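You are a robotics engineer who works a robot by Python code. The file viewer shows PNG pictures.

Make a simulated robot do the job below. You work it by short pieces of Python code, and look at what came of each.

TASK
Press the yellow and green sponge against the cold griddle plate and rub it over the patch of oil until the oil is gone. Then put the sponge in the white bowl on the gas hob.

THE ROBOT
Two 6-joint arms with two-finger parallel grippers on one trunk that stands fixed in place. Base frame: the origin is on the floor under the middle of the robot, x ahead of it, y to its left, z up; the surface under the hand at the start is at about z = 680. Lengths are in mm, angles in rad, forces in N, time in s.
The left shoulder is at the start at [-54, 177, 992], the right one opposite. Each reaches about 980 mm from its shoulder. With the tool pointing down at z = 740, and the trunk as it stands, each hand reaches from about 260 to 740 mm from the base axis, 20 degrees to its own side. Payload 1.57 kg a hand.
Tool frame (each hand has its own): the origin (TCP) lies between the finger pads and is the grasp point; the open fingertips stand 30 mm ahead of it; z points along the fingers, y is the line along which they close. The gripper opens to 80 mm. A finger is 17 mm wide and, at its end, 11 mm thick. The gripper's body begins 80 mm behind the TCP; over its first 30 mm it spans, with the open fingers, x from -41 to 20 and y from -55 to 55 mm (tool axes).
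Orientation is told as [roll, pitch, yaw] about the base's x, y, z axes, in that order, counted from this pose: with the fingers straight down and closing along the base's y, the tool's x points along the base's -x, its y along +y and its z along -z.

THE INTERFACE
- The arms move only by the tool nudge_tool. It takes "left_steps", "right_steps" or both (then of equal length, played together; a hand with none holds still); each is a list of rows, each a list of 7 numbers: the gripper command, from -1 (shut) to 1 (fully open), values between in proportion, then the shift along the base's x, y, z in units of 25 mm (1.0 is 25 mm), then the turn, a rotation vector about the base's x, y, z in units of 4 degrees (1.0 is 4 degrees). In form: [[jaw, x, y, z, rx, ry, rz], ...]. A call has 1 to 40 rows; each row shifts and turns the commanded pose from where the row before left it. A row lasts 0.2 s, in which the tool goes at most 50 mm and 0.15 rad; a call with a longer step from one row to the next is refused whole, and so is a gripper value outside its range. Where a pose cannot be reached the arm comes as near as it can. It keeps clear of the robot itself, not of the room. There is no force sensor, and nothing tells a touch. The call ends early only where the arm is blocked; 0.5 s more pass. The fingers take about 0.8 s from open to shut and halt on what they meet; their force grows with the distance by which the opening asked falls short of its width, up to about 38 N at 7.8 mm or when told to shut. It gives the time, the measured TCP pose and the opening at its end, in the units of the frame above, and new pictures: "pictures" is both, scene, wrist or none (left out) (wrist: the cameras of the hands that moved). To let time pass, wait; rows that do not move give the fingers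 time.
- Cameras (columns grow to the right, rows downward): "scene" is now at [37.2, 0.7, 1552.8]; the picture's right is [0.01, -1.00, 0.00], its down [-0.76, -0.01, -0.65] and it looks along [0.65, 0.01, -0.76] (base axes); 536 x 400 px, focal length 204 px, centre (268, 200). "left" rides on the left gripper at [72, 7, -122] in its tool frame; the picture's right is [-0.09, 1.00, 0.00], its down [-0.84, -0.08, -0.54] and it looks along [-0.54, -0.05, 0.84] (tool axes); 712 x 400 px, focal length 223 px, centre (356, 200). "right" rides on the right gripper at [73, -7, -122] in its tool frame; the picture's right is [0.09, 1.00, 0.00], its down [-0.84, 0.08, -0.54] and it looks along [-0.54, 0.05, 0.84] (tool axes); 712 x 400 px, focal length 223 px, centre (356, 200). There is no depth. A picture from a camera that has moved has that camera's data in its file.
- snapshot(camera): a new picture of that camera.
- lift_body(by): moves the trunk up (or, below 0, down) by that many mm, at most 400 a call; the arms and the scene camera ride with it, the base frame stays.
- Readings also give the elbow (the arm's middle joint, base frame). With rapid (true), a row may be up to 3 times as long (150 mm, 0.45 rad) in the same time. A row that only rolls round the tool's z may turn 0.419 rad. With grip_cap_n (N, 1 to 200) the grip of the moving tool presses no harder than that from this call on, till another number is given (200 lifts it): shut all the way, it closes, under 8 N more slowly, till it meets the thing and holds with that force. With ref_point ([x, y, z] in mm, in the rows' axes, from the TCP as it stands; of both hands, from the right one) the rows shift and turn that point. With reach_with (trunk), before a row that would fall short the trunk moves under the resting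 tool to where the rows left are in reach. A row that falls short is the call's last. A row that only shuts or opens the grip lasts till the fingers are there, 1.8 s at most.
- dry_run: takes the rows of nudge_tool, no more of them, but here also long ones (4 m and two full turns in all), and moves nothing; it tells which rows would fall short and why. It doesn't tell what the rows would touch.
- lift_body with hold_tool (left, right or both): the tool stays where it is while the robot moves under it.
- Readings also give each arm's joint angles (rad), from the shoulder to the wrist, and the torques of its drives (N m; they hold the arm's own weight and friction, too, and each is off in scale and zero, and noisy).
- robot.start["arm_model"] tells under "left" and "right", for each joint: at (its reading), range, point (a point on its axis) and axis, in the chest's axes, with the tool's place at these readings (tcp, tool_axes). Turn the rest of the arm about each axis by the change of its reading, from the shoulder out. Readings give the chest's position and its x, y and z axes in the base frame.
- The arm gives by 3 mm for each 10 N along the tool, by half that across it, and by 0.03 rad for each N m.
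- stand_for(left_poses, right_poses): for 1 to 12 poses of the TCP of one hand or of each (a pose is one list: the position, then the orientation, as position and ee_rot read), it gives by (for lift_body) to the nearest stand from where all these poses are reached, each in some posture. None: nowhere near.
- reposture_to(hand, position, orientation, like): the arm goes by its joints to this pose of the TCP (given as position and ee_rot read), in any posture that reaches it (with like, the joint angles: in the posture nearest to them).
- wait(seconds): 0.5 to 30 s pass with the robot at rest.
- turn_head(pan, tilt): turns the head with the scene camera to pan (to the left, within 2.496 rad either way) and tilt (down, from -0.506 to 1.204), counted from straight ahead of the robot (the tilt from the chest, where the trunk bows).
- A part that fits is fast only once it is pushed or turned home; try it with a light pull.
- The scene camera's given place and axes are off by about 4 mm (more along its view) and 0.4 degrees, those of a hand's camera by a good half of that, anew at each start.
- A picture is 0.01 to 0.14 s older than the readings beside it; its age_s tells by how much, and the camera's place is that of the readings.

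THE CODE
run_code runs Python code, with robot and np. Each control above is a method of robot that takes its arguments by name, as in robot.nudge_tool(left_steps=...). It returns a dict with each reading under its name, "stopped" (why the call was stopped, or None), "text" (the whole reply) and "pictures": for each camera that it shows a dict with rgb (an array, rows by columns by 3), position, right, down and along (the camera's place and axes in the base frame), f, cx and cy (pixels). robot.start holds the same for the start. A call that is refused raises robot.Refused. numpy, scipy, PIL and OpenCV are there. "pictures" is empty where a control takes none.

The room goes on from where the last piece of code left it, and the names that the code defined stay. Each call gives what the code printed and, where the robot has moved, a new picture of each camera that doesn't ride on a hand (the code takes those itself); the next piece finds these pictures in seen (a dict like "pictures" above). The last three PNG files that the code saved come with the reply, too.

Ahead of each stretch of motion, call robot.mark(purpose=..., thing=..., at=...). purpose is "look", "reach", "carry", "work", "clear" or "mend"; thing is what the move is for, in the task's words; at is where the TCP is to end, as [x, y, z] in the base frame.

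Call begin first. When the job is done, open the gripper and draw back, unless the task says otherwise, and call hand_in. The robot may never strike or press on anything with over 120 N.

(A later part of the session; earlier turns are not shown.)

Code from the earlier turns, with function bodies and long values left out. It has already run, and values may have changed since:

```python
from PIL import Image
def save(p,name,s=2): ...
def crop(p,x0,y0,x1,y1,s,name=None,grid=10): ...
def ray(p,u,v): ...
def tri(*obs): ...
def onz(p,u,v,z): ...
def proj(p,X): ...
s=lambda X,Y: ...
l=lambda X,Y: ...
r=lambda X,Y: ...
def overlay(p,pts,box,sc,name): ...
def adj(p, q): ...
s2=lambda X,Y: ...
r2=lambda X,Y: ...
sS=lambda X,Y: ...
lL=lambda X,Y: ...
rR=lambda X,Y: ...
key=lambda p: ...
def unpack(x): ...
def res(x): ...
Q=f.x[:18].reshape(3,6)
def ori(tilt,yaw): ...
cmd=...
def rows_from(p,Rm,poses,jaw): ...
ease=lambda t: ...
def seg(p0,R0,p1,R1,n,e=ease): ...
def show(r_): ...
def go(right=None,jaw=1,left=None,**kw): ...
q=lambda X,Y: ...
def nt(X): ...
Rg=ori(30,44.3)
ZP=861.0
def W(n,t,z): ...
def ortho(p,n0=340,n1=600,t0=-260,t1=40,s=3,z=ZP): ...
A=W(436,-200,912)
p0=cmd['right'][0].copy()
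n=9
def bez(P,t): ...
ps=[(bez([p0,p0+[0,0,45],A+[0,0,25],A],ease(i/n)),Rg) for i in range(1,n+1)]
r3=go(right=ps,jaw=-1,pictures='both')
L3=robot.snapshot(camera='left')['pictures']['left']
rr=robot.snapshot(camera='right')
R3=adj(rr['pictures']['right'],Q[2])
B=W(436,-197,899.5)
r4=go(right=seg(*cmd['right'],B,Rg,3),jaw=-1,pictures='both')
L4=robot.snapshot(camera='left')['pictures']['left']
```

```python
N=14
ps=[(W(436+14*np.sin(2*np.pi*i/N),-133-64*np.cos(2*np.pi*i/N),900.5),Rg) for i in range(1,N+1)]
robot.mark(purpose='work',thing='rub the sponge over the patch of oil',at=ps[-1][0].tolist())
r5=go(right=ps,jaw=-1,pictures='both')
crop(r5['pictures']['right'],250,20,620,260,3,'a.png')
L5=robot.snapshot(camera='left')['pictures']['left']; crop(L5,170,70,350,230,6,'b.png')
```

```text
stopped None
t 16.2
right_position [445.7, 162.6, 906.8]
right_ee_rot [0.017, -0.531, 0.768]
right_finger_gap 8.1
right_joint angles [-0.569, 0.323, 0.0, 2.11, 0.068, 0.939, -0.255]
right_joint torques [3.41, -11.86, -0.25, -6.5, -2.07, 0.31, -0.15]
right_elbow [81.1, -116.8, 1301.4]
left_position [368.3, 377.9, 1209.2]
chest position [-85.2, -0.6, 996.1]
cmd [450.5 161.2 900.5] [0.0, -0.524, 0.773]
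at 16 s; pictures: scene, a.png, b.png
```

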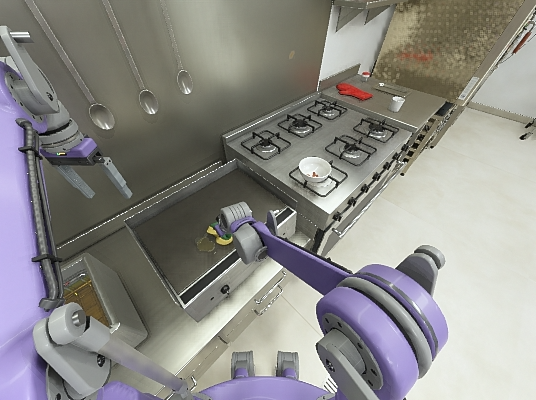

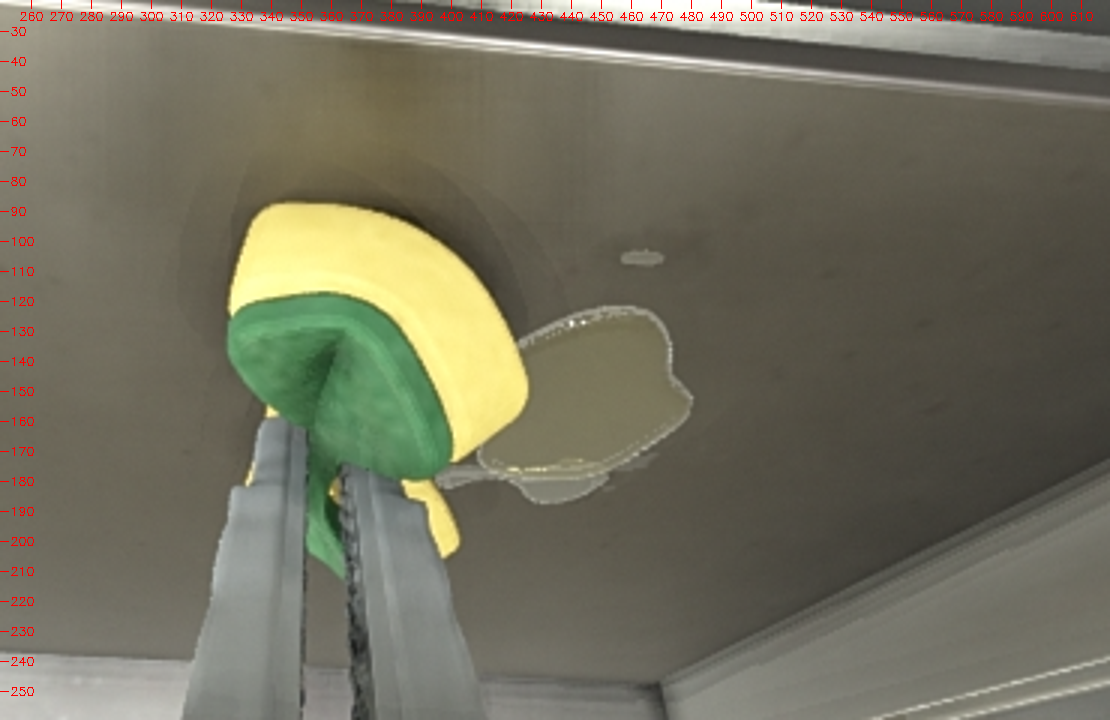

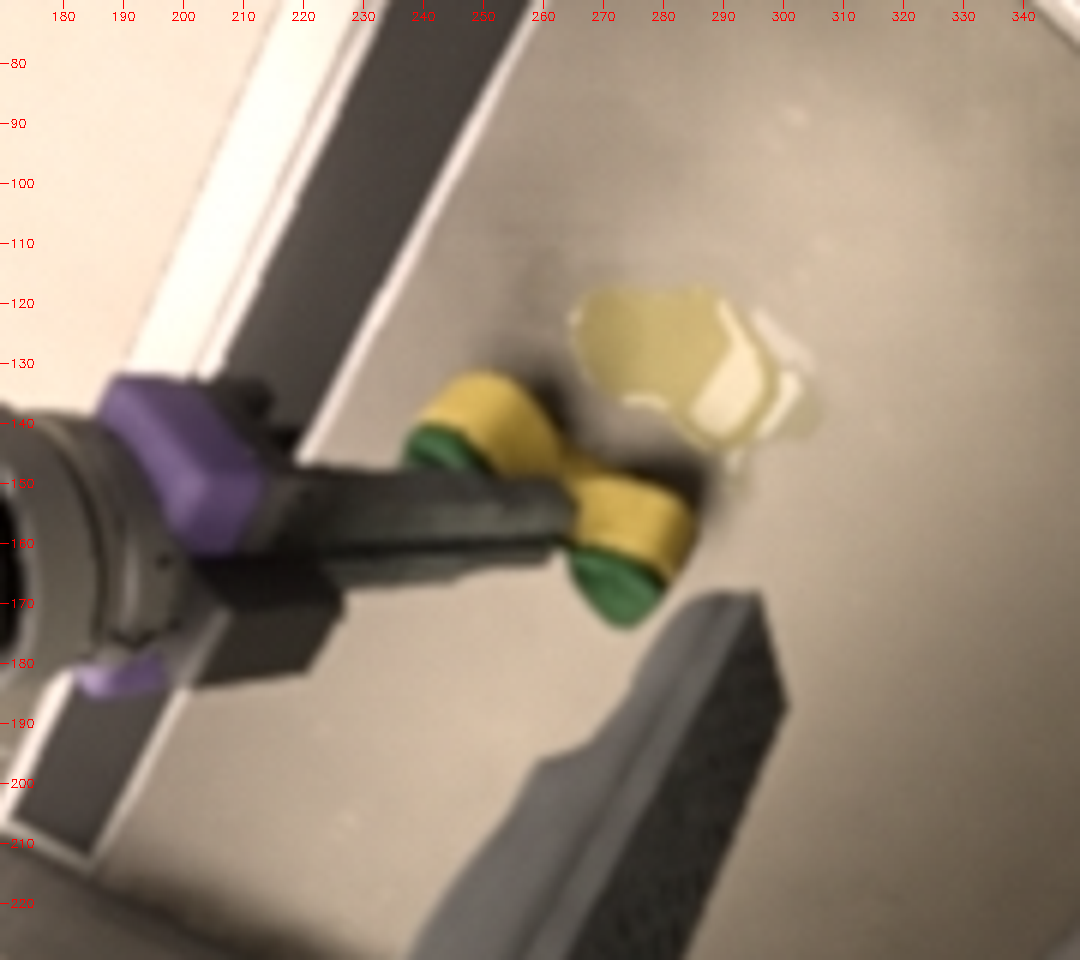

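```python
def look(name='a.png',s=3,box=(360,560,-220,-20)):
    Rr=adj(robot.snapshot(camera='right')['pictures']['right'],Q[2]);Ll=adj(robot.snapshot(camera='left')['pictures']['left'],Q[1])
    Image.fromarray(np.hstack([ortho(Rr,*box,s=s),ortho(Ll,*box,s=s)])).save(name); return Rr,Ll
R5,L5=look()
```

```text
at 16 s; pictures: a.png
```

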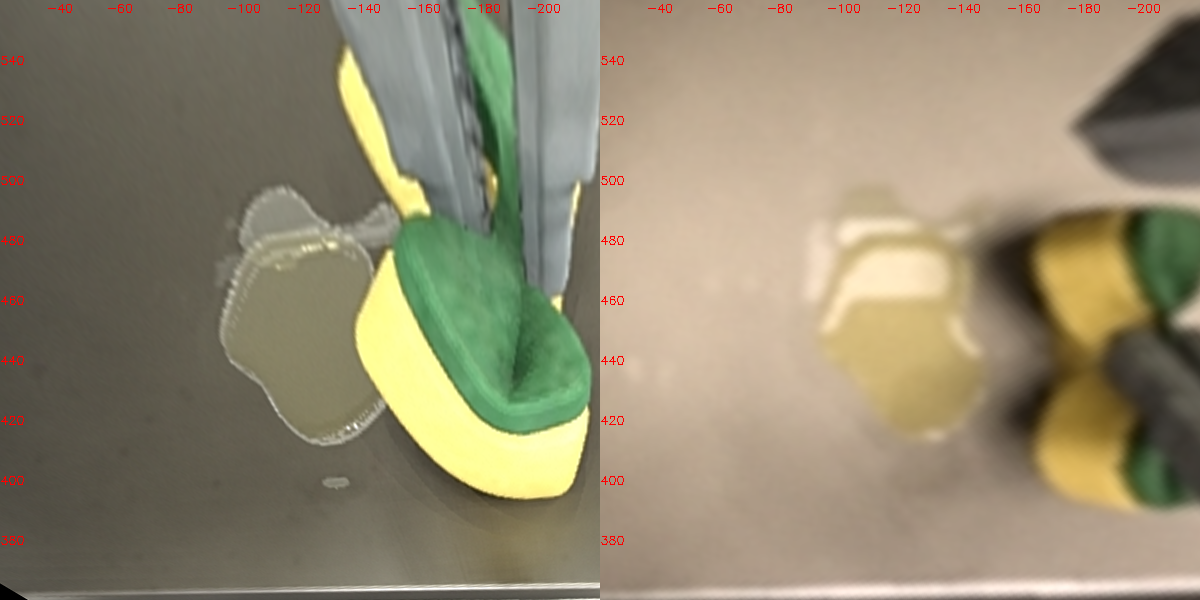

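```python
def loops(keys,per=12,z=900.5,n_amp=14):
    # keys: list of (n,t) turning points, alternately left and right; half ellipses between them
    ps=[];c=nt(cmd['right'][0])
    for k in keys:
        k=np.array(k,float);m=max(4,int(round(per/2*np.sqrt(abs(k[1]-c[1])/100))));sg=np.sign(k[1]-c[1])
        for i in range(1,m+1):
            a=np.pi*i/m;w=(1-np.cos(a))/2;p=c+(k-c)*w
            ps.append((W(p[0]+sg*n_amp*np.sin(a),p[1],z),Rg))
        c=k
    return ps
ps=loops([(432,-78),(440,-168),(450,-72),(462,-172),(468,-70),(462,-197)])
print(len(ps))
robot.mark(purpose='work',thing='rub the sponge over the patch of oil',at=ps[-1][0].tolist())
r6=go(right=ps,jaw=-1)
R6,L6=look(); crop(R6,250,20,620,260,3,'b.png')
```

```text
38
stopped None
t 24.3
right_position [463.9, 181.2, 907.5]
right_ee_rot [0.018, -0.531, 0.767]
right_finger_gap 7.3
right_joint angles [-0.581, 0.382, 0.0, 2.073, 0.058, 0.937, -0.239]
right_joint torques [3.92, -13.21, -0.26, -6.47, -2.07, 0.43, -0.19]
right_elbow [98.0, -103.6, 1290.6]
left_position [368.3, 378.0, 1209.2]
chest position [-85.2, -0.6, 996.1]
cmd [469.2 179.2 900.5] [0.0, -0.524, 0.773]
at 24 s; pictures: scene, a.png, b.png
```

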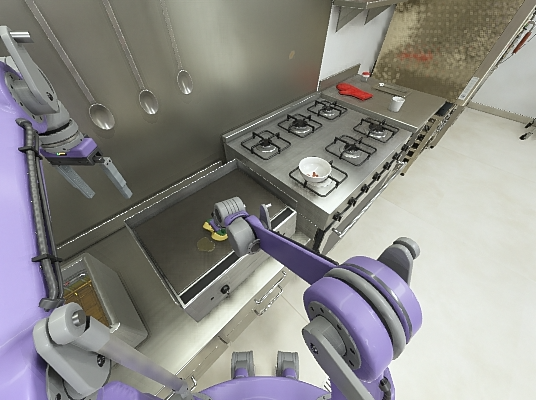

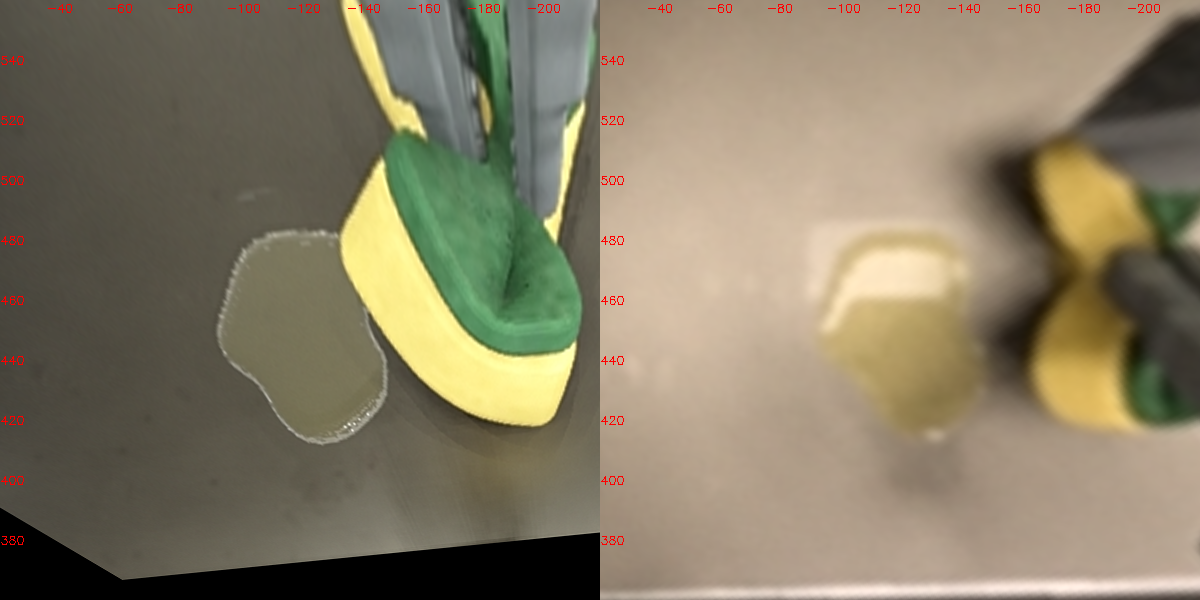

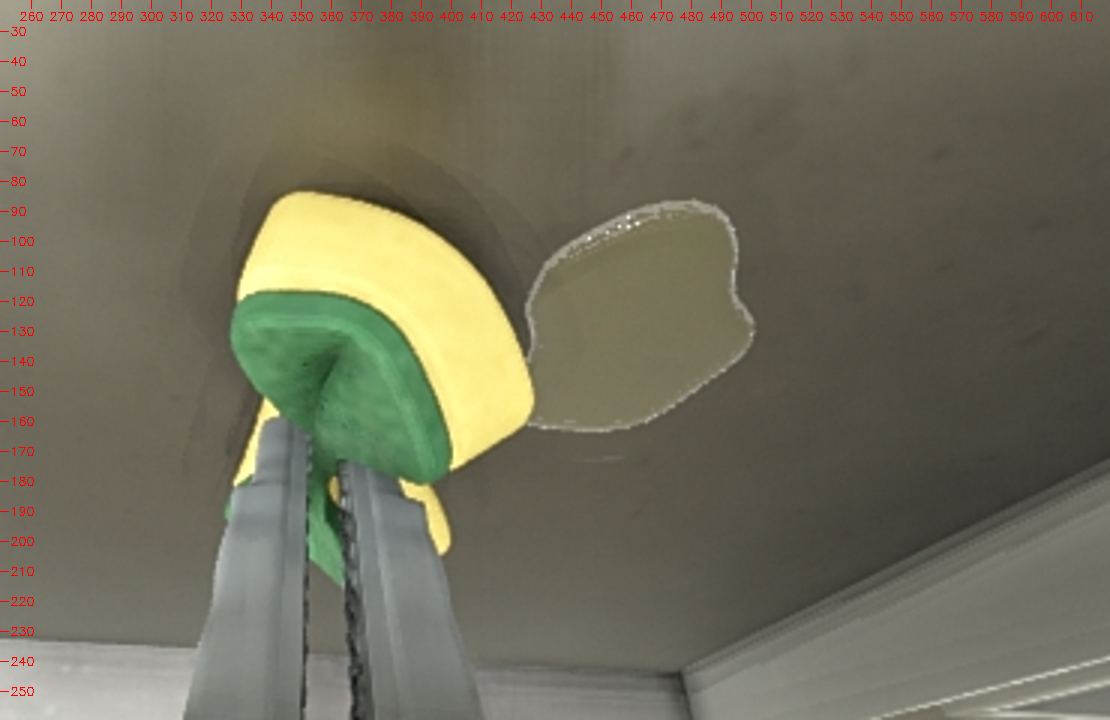

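```python
def samp(p,n,t,r=5):
    g=[proj(p,W(n+a,t+b,ZP)) for a in np.linspace(-r,r,5) for b in np.linspace(-r,r,5)]
    return np.mean([p['rgb'][int(v),int(u)] for u,v in g],0)
R4=adj(r4['pictures']['right'],Q[2]);L4a=adj(L4,Q[1])
def report(lst):
  for nm,p in lst:
    o=[]
    for n,t in ((425,-125),(440,-122),(455,-115),(470,-115)):
        c=samp(p,n,t,4);b_=samp(p,n,-80,4)
        o.append(f"{c.round()} y={(c[0]+c[1])/2/c[2]/((b_[0]+b_[1])/2/b_[2]):.3f}")
    print(nm,' | '.join(o))
report((('R3',R3),('R4',R4),('R5',R5),('R6',R6),('L4',L4a),('L5',L5),('L6',L6)))
Image.fromarray(np.hstack([ortho(p,390,510,-170,-70,s=4) for p in (R4,R5,R6)])).save('a.png')
```

```text
R3 [120. 117.  92.] y=1.061 | [121. 118.  94.] y=1.052 | [122. 119.  95.] y=1.043 | [124. 121.  97.] y=1.049
R4 [127. 124.  99.] y=1.058 | [129. 126. 101.] y=1.047 | [130. 127. 102.] y=1.039 | [143. 141. 117.] y=1.002
R5 [133. 128.  98.] y=1.102 | [135. 130. 101.] y=1.091 | [136. 131. 104.] y=1.079 | [145. 140. 110.] y=1.074
R6 [119. 115.  86.] y=1.125 | [120. 115.  88.] y=1.105 | [120. 115.  89.] y=1.085 | [122. 118.  92.] y=1.080
L4 [169. 150.  96.] y=1.363 | [192. 171. 113.] y=1.327 | [229. 206. 151.] y=1.185 | [254. 240. 205.] y=0.991
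L5 [181. 157. 100.] y=1.393 | [206. 180. 119.] y=1.343 | [216. 190. 128.] y=1.309 | [255. 234. 195.] y=1.030
L6 [146. 127.  79.] y=1.415 | [173. 150.  95.] y=1.385 | [201. 176. 117.] y=1.322 | [253. 231. 193.] y=1.036
at 24 s; pictures: a.png
```

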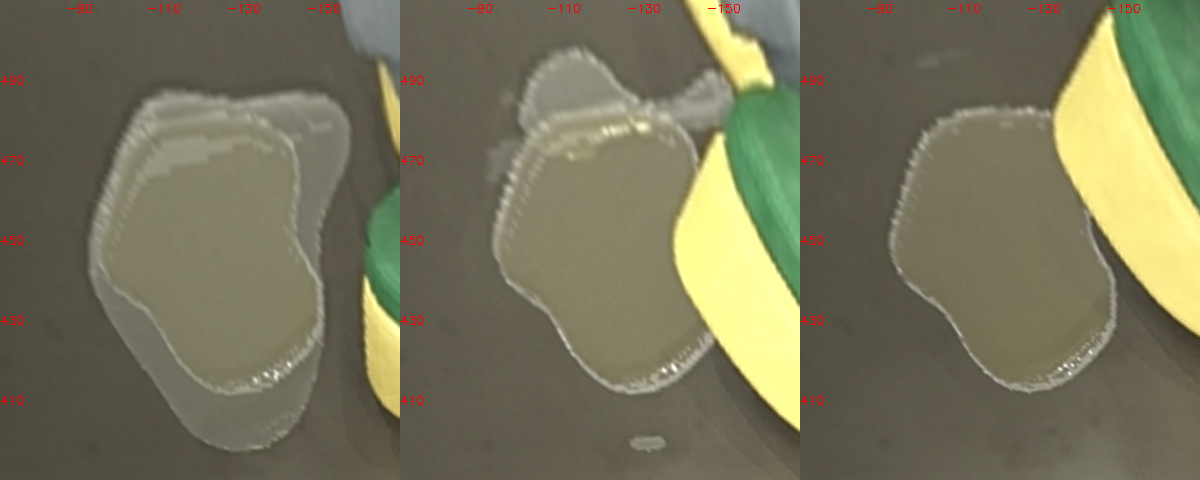

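```python
def path(pts): return [(W(*p),Rg) for p in pts]
c0=nt(cmd['right'][0]); pts=[]
cn,ct=440,-121
# lead in from the right, then circles (anticlockwise in n,t), lead out to the right
pts+=[(462,-188,899),(462,-168,897),(461,-146,895)]
per=9
for i in range(0,int(3.5*per)+1):
    a=2*np.pi*i/per
    pts.append((cn+20*np.cos(a),ct+34*np.sin(a),893.5))
pts+=[(422,-145,894),(428,-168,895),(434,-188,897),(437,-200,899)]
ps=path(pts);print(len(ps))
robot.mark(purpose='work',thing='rub the sponge over the patch of oil',at=ps[-1][0].tolist())
r7=go(right=ps,jaw=-1)
R7,L7=look(); crop(R7,250,20,620,260,3,'b.png'); report((('R7',R7),('L7',L7)))
```

```text
39
stopped None
t 32.5
right_position [447.9, 159.2, 908.8]
right_ee_rot [0.026, -0.536, 0.762]
right_finger_gap 6.5
right_joint angles [-0.56, 0.321, 0.0, 2.108, 0.08, 0.935, -0.265]
right_joint torques [1.3, -10.75, -0.43, -3.95, -1.67, 1.52, -0.26]
right_elbow [83.4, -119.5, 1301.8]
left_position [369.0, 378.5, 1207.3]
chest position [-85.3, -1.1, 996.1]
cmd [453.3 159.7 899. ] [0.0, -0.524, 0.773]
R7 [123. 118.  91.] y=1.099 | [126. 121.  94.] y=1.097 | [127. 122.  96.] y=1.075 | [135. 131. 108.] y=1.025
L7 [175. 152.  96.] y=1.393 | [199. 174. 115.] y=1.348 | [209. 184. 124.] y=1.304 | [250. 227. 190.] y=1.038
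at 33 s; pictures: scene, a.png, b.png
```

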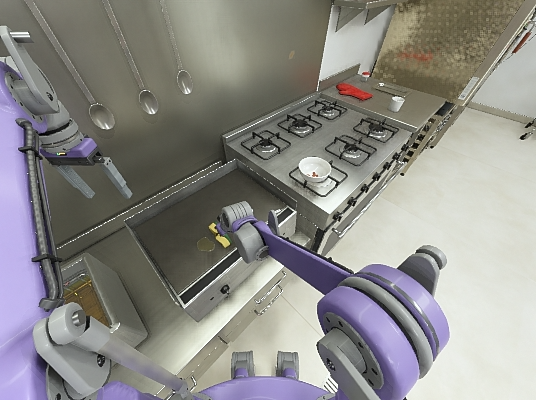

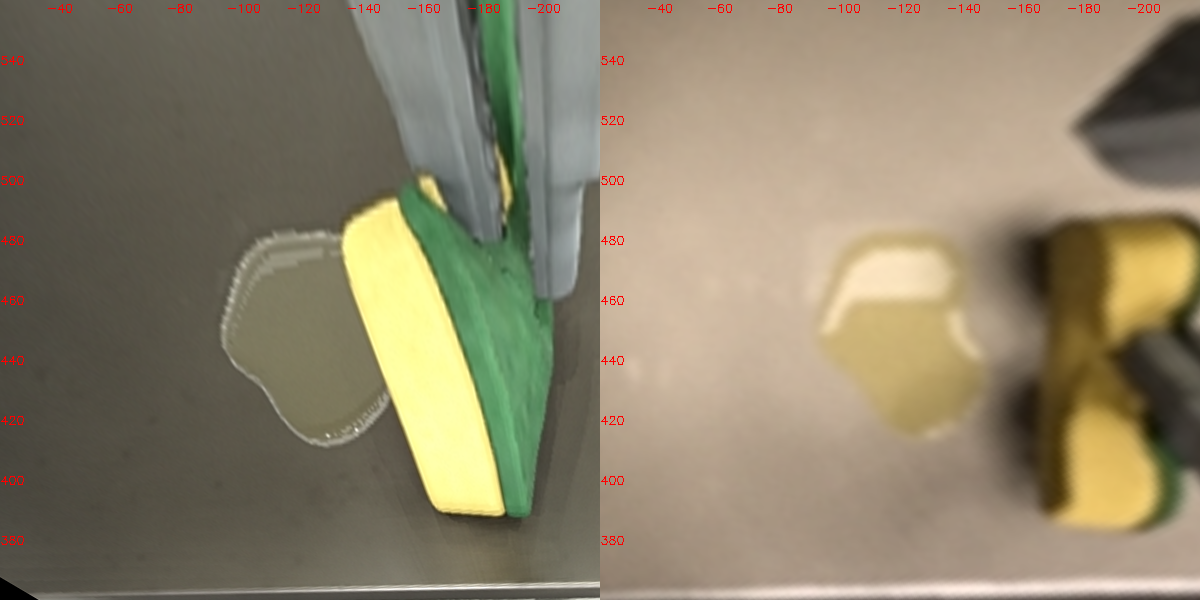

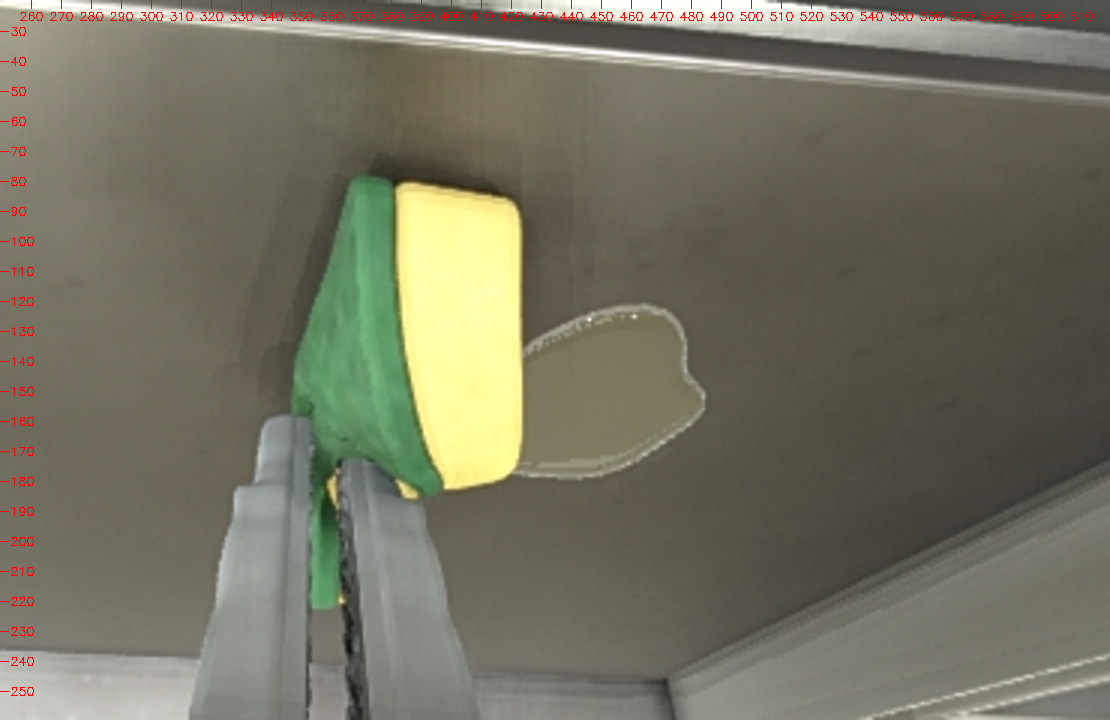

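```python
def nrm(p,box,s):
    a=ortho(p,*box,s=s).astype(float); b_=samp(p,450,-80,5); return np.clip((a/b_*100-100)*2.2+70,0,255).astype('u1')
bx=(400,500,-160,-80)
Image.fromarray(np.vstack([np.hstack([nrm(p,bx,5) for p in (R5,R6,R7)]),np.hstack([ortho(p,*bx,s=5) for p in (L5,L6,L7)])])).save('a.png')
crop(L7,200,90,320,200,9,'b.png')
crop(seen['scene'],185,195,265,275,10,'c.png')
```

```text
at 33 s; pictures: a.png, b.png, c.png
```

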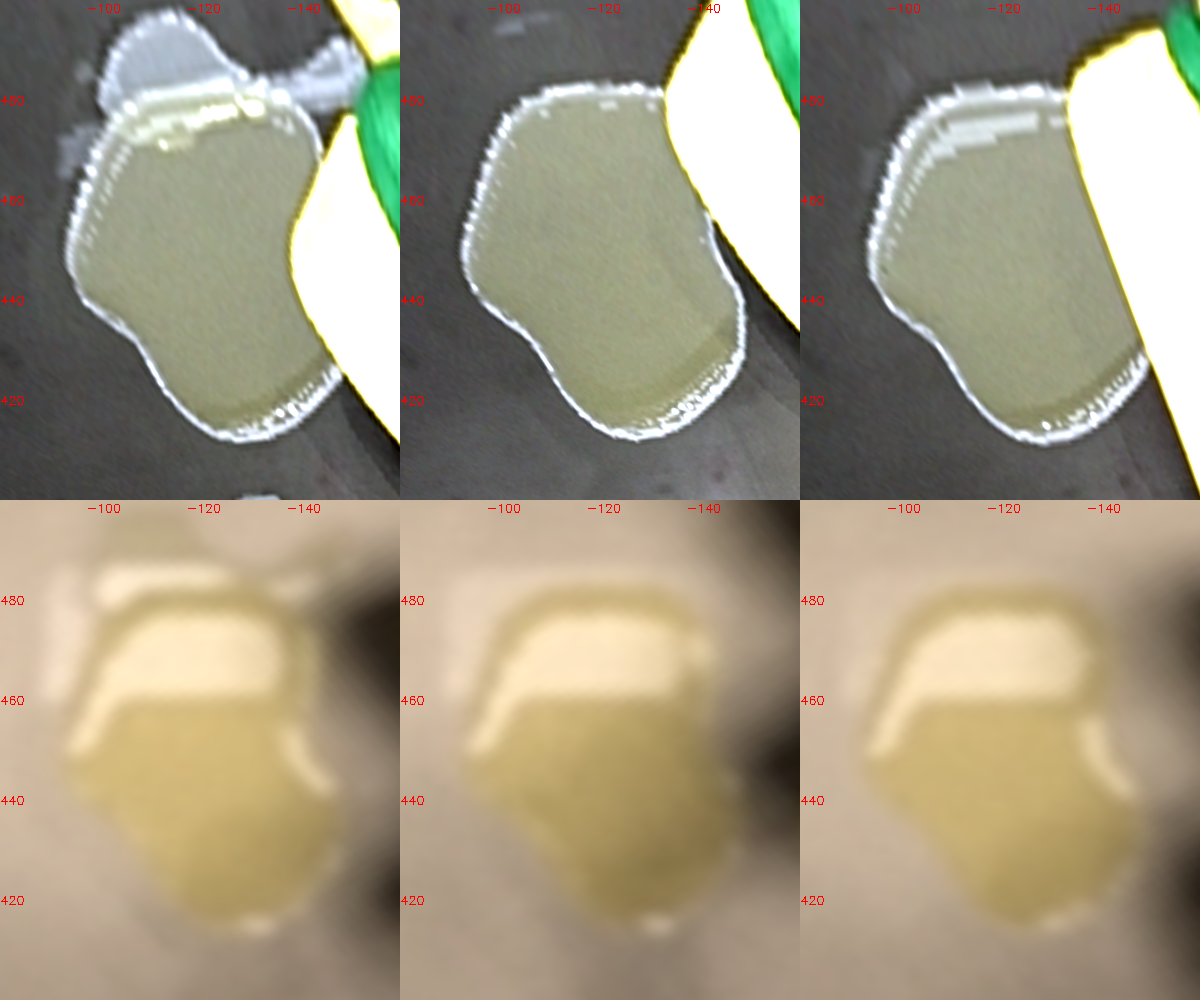

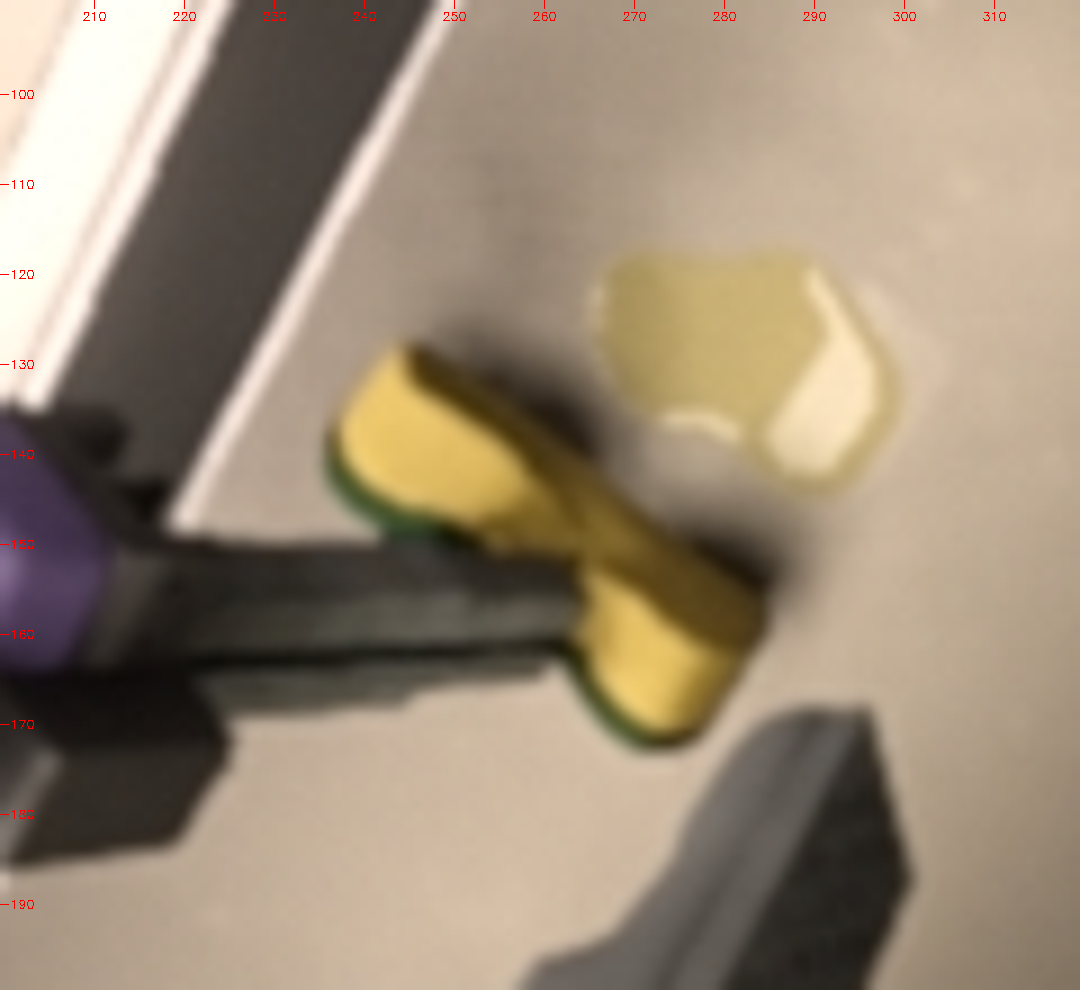

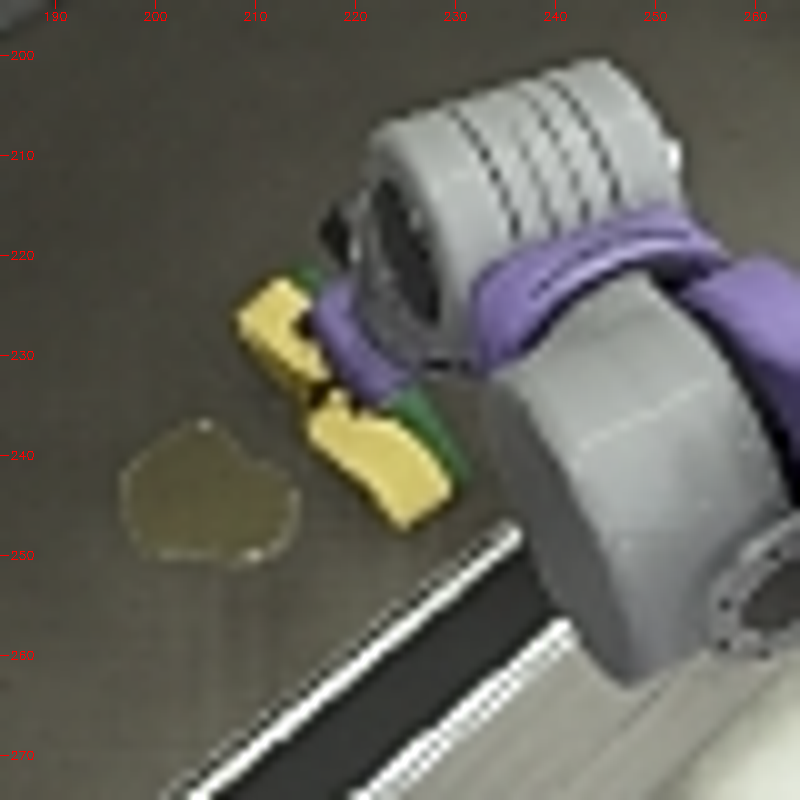

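```python
pts=[(438,-190,907),(439,-165,908),(440,-143,906),(442,-138,899)]
for i in range(1,32):
    pts.append((442-30*np.sin(2*np.pi*i/6),-138,896.5))
pts+=[(416,-138,896.5),(442,-138,896.5),(470,-138,897),(488,-138,898),(494,-138,899)]
ps=path(pts);print(len(ps))
robot.mark(purpose='work',thing='rub the sponge over the patch of oil',at=ps[-1][0].tolist())
r8=go(right=ps,jaw=-1)
R8,L8=look(); crop(R8,250,0,520,240,4,'b.png')
```

```text
40
stopped None
t 40.9
right_position [446.8, 242.5, 903.8]
right_ee_rot [-0.003, -0.517, 0.771]
right_finger_gap 3.8
right_joint angles [-0.705, 0.456, 0.0, 2.054, -0.058, 0.946, -0.075]
right_joint torques [-1.75, -14.75, -0.2, -8.56, 0.13, -0.52, -0.03]
right_elbow [105.8, -79.0, 1282.3]
left_position [369.5, 378.7, 1206.8]
chest position [-84.6, -1.1, 996.9]
cmd [451.2 243.9 899. ] [0.0, -0.524, 0.773]
at 41 s; pictures: scene, a.png, b.png
```

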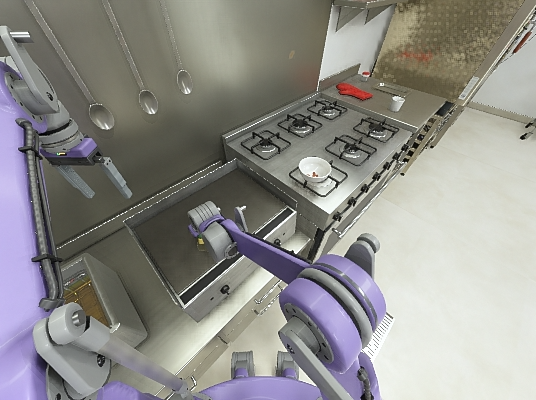

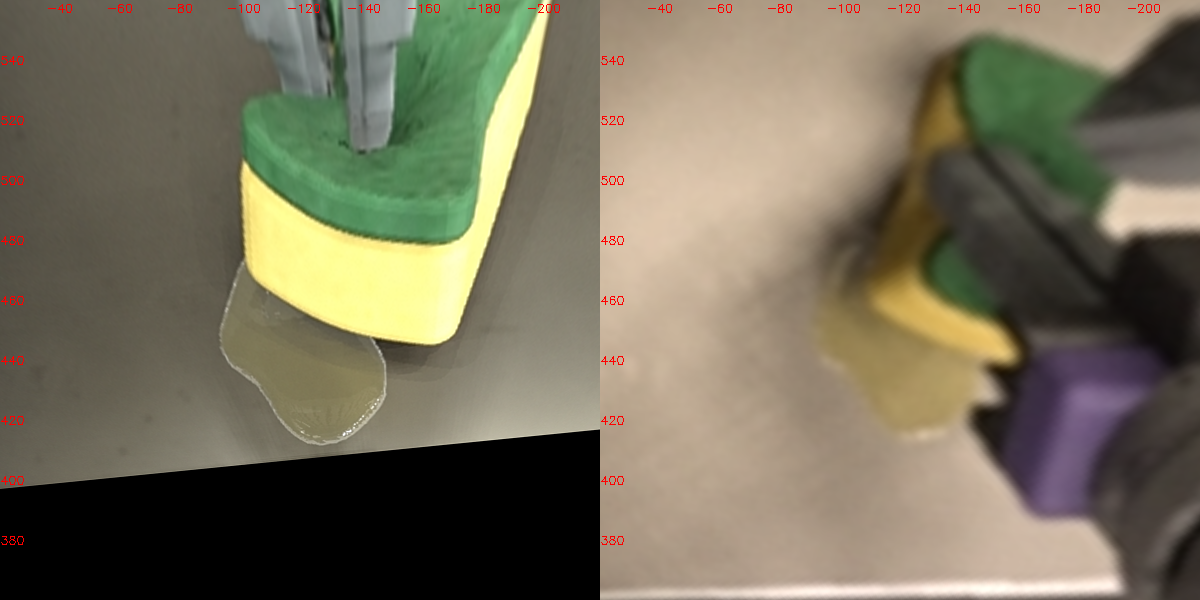

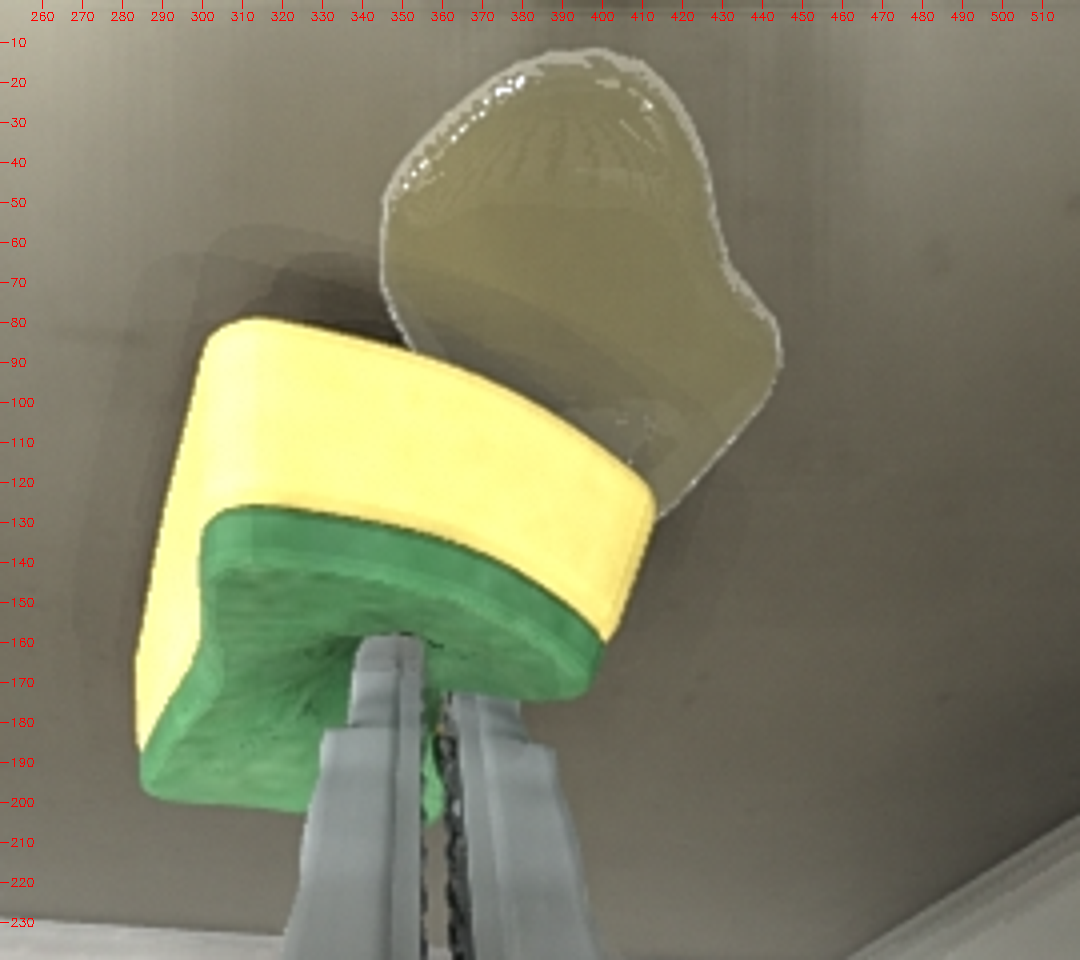

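```python
a=crop(R8,335,0,455,140,8,grid=0).astype(float)
Image.fromarray(np.clip((a-105)*2.5+120,0,255).astype('u1')).save('a.png')
crop(L8,210,80,340,200,8,'b.png')
for n in (420,430,440,445,450,455):
    print(n,[ (lambda c:round((c[0]+c[1])/2/c[2],2))(samp(R8,n,t,1.5)) for t in (-85,-100,-105,-110,-115,-120,-125,-130,-140,-155)])
```

```text
420 [np.float64(1.17), np.float64(1.19), np.float64(1.2), np.float64(1.2), np.float64(1.29), np.float64(1.38), np.float64(1.4), np.float64(1.41), np.float64(1.24), np.float64(1.21)]
430 [np.float64(1.19), np.float64(1.21), np.float64(1.2), np.float64(1.37), np.float64(1.43), np.float64(1.44), np.float64(1.44), np.float64(1.45), np.float64(1.46), np.float64(1.23)]
440 [np.float64(1.2), np.float64(1.37), np.float64(1.41), np.float64(1.42), np.float64(1.43), np.float64(1.44), np.float64(1.43), np.float64(1.42), np.float64(1.4), np.float64(1.28)]
445 [np.float64(1.21), np.float64(1.4), np.float64(1.4), np.float64(1.4), np.float64(1.39), np.float64(1.37), np.float64(1.37), np.float64(1.37), np.float64(1.26), np.float64(1.59)]
450 [np.float64(1.21), np.float64(1.38), np.float64(1.38), np.float64(1.36), np.float64(1.35), np.float64(1.32), np.float64(1.29), np.float64(1.36), np.float64(1.67), np.float64(1.68)]
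455 [np.float64(1.21), np.float64(1.33), np.float64(1.32), np.float64(1.27), np.float64(1.27), np.float64(1.38), np.float64(1.7), np.float64(1.69), np.float64(1.67), np.float64(1.69)]
at 41 s; pictures: a.png, b.png
```

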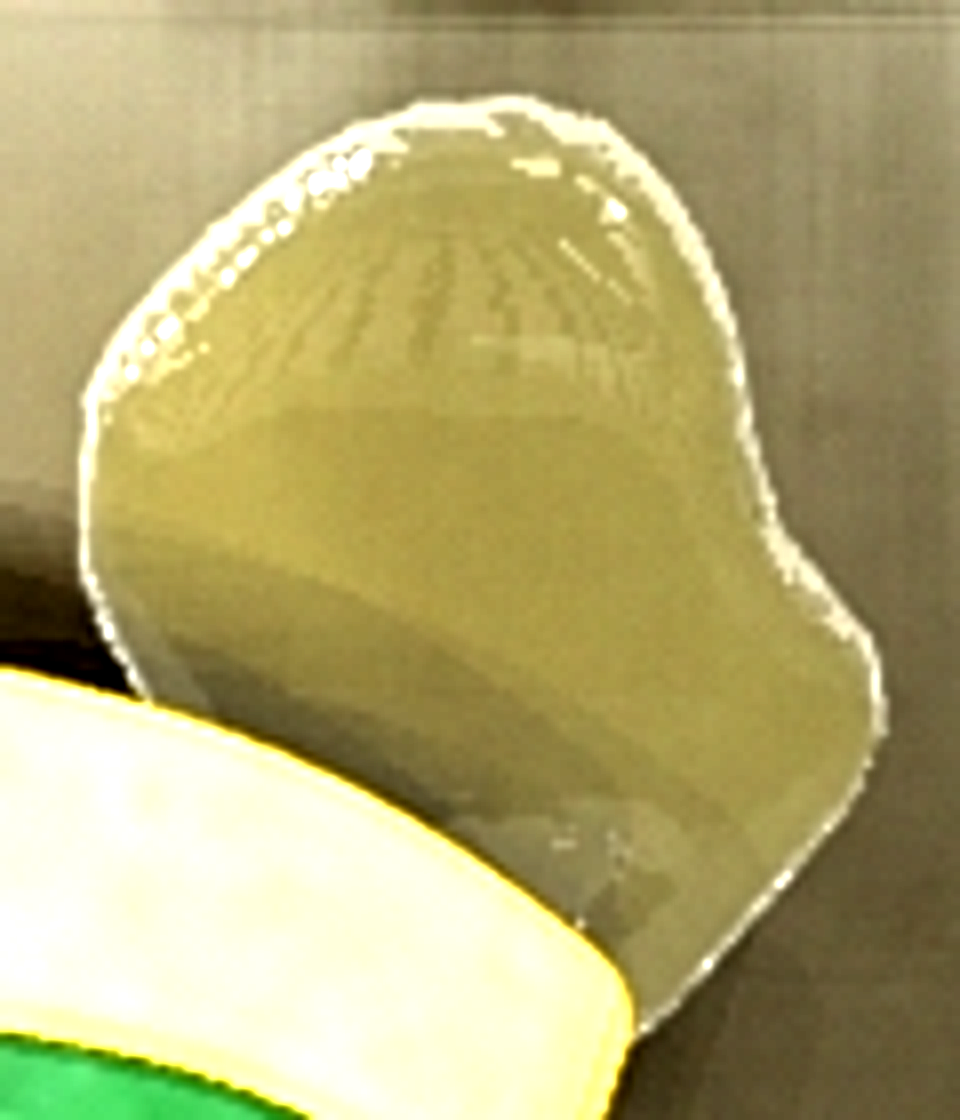

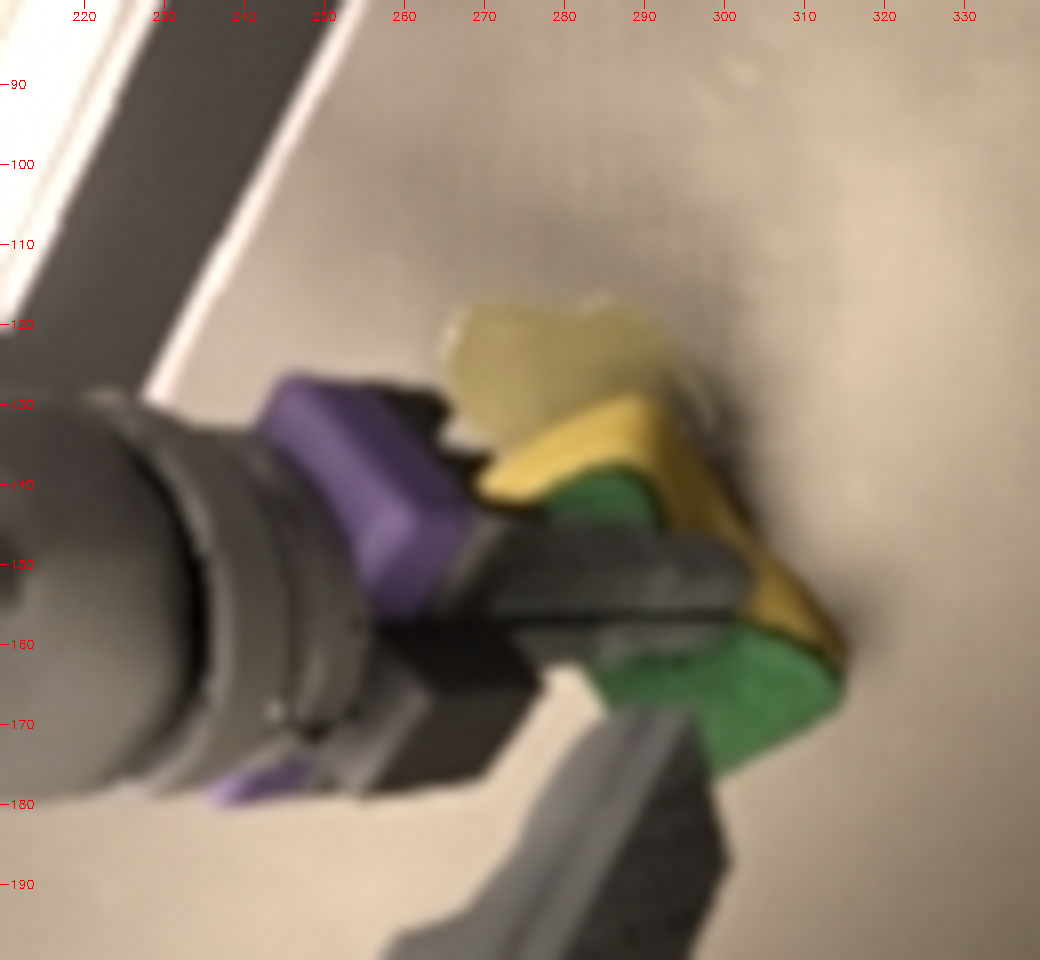

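```python
Rg2=ori(30,32)
U=W(486,-150,934)
robot.mark(purpose='mend',thing='grip the sponge anew',at=U.tolist())
ps=[(W(492,-138,905),Rg),(W(492,-138,910),Rg),(W(491,-138,920),Rg),(W(489,-141,930),ori(30,41)),(W(487,-146,934),ori(30,36)),(U,Rg2)]
r9=go(right=ps,jaw=[-0.7,-0.55,-0.5,0.2,1,1])
R9,L9=look(box=(380,580,-240,-40)); crop(R9,230,0,520,260,4,'b.png')
```

```text
stopped None
t 42.6
right_position [454.6, 230.8, 933.3]
right_ee_rot [0.002, -0.524, 0.56]
right_finger_gap 79.7
right_joint angles [-0.726, 0.401, 0.0, 1.981, -0.195, 0.949, 0.208]
right_joint torques [-1.81, -18.06, -0.38, -10.74, -0.17, -0.66, -0.13]
right_elbow [88.8, -85.9, 1293.3]
left_position [369.6, 379.7, 1206.9]
chest position [-83.6, -0.8, 997.5]
cmd [453.8 229.7 934. ] [0.0, -0.524, 0.559]
at 43 s; pictures: scene, a.png, b.png
```

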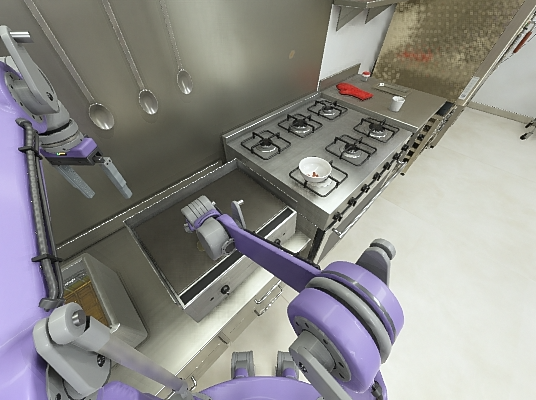

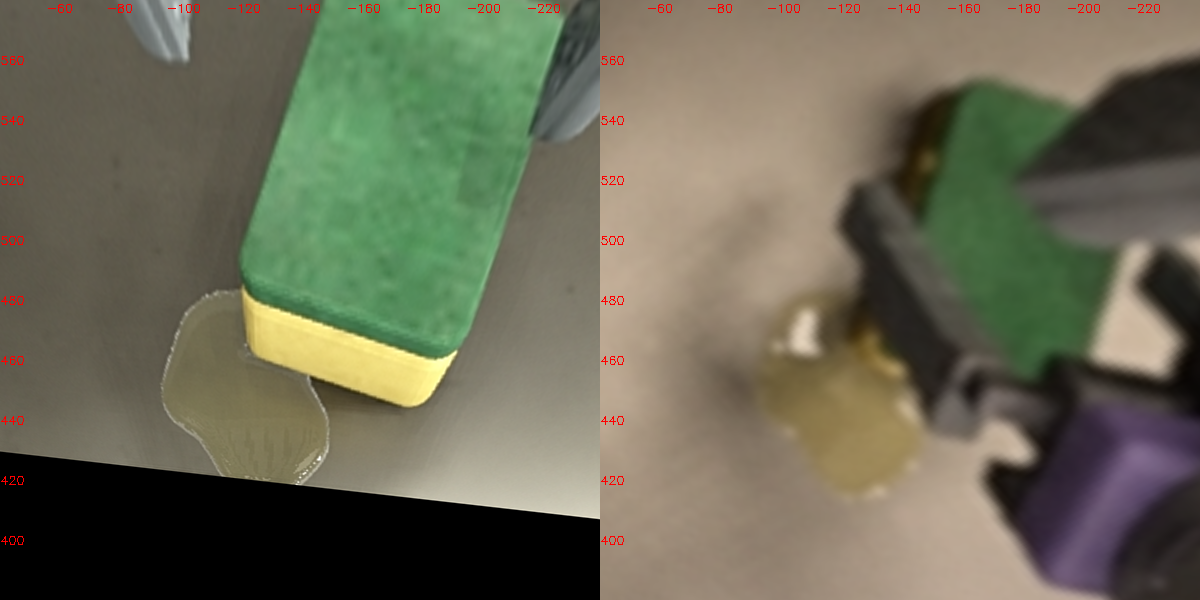

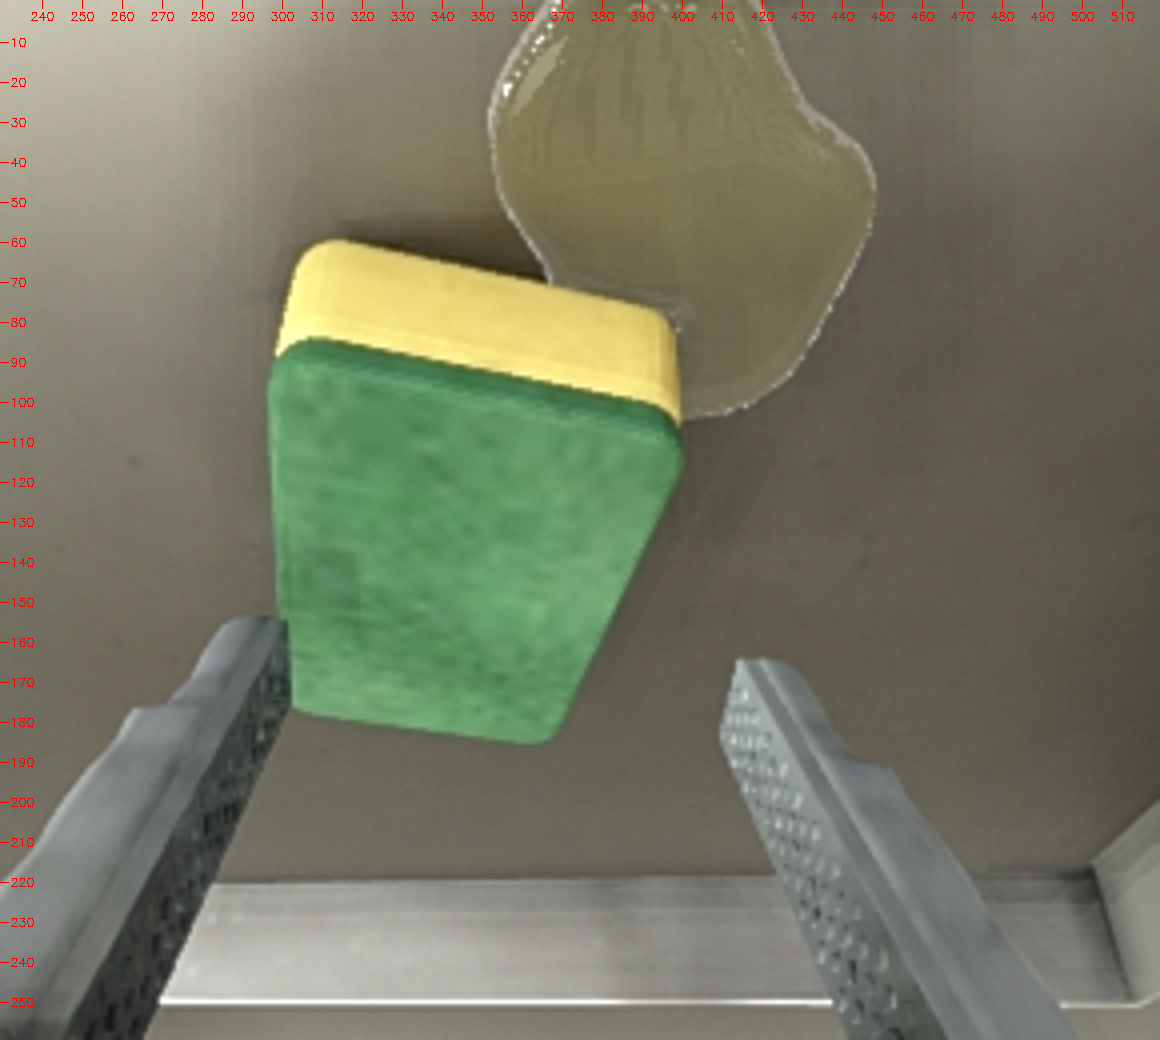

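```python
q=lambda X,Y:nt(onz(R9,230+X/4,Y/4,889.5))
sl=[q(269,400),q(290,680)];sr=[q(676,480),q(566,715)];ne=[q(330,360),q(630,420)];fe=[q(320,716),q(520,743)]
d=(sl[1]-sl[0])/np.linalg.norm(sl[1]-sl[0])+(sr[1]-sr[0])/np.linalg.norm(sr[1]-sr[0]);d/=np.linalg.norm(d);e=np.array([-d[1],d[0]])
cen=d*np.mean([p@d for p in ne+fe])+e*np.mean([p@e for p in sl+sr])
ang=np.degrees(np.arctan2(d[1],d[0]))
print(cen,ang,[p@e for p in sl+sr],[p@d for p in ne+fe])
a=ortho(R9,410,490,-160,-80,s=10).astype(float)
Image.fromarray(np.clip((a-105)*3+120,0,255).astype('u1')).save('a.png')
```

```text
[ 498.1 -165.3] -17.560213811469616 [np.float64(-39.45570361548517), np.float64(-38.8114586855369), np.float64(24.710357286618994), np.float64(24.087070343177427)] [np.float64(476.1792376548052), np.float64(476.9890813772532), np.float64(572.6152294316728), np.float64(573.1737145119808)]
at 43 s; pictures: a.png
```

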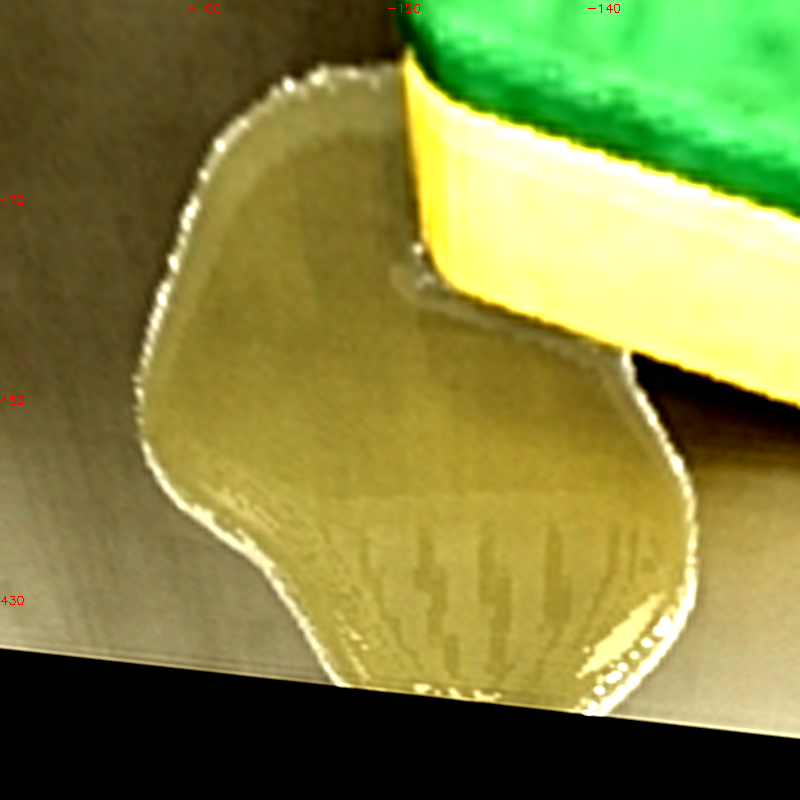

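```python
yw=44+ang; Rs=ori(30,yw); g=cen-11*d
G2=W(g[0],g[1],901)
robot.mark(purpose='mend',thing='grip the sponge anew',at=G2.tolist())
JAW=-0.1
ps=[(W(g[0]-1,g[1]+6,932),ori(30,29)),(W(g[0]-1,g[1]+0.5,927),Rs),(W(g[0]-0.5,g[1],917),Rs),(W(g[0],g[1],906),Rs),(G2,Rs),(G2,Rs)]
r10=go(right=ps,jaw=[1,1,1,1,1,JAW])
R10,L10=look(box=(380,580,-240,-40)); crop(R10,230,0,520,260,4,'b.png')
```

```text
stopped None
t 44.9
right_position [461.4, 223.5, 903.4]
right_ee_rot [0.005, -0.523, 0.456]
right_finger_gap 37.9
right_joint angles [-0.719, 0.457, 0.0, 2.061, -0.251, 0.96, 0.325]
right_joint torques [-1.72, -18.42, -0.12, -9.65, -0.1, -0.33, -0.08]
right_elbow [102.3, -79.9, 1282.2]
left_position [369.5, 379.6, 1206.8]
chest position [-83.7, -0.8, 997.6]
cmd [463.3 222.1 901. ] [-0.0, -0.524, 0.461]
at 45 s; pictures: scene, a.png, b.png
```

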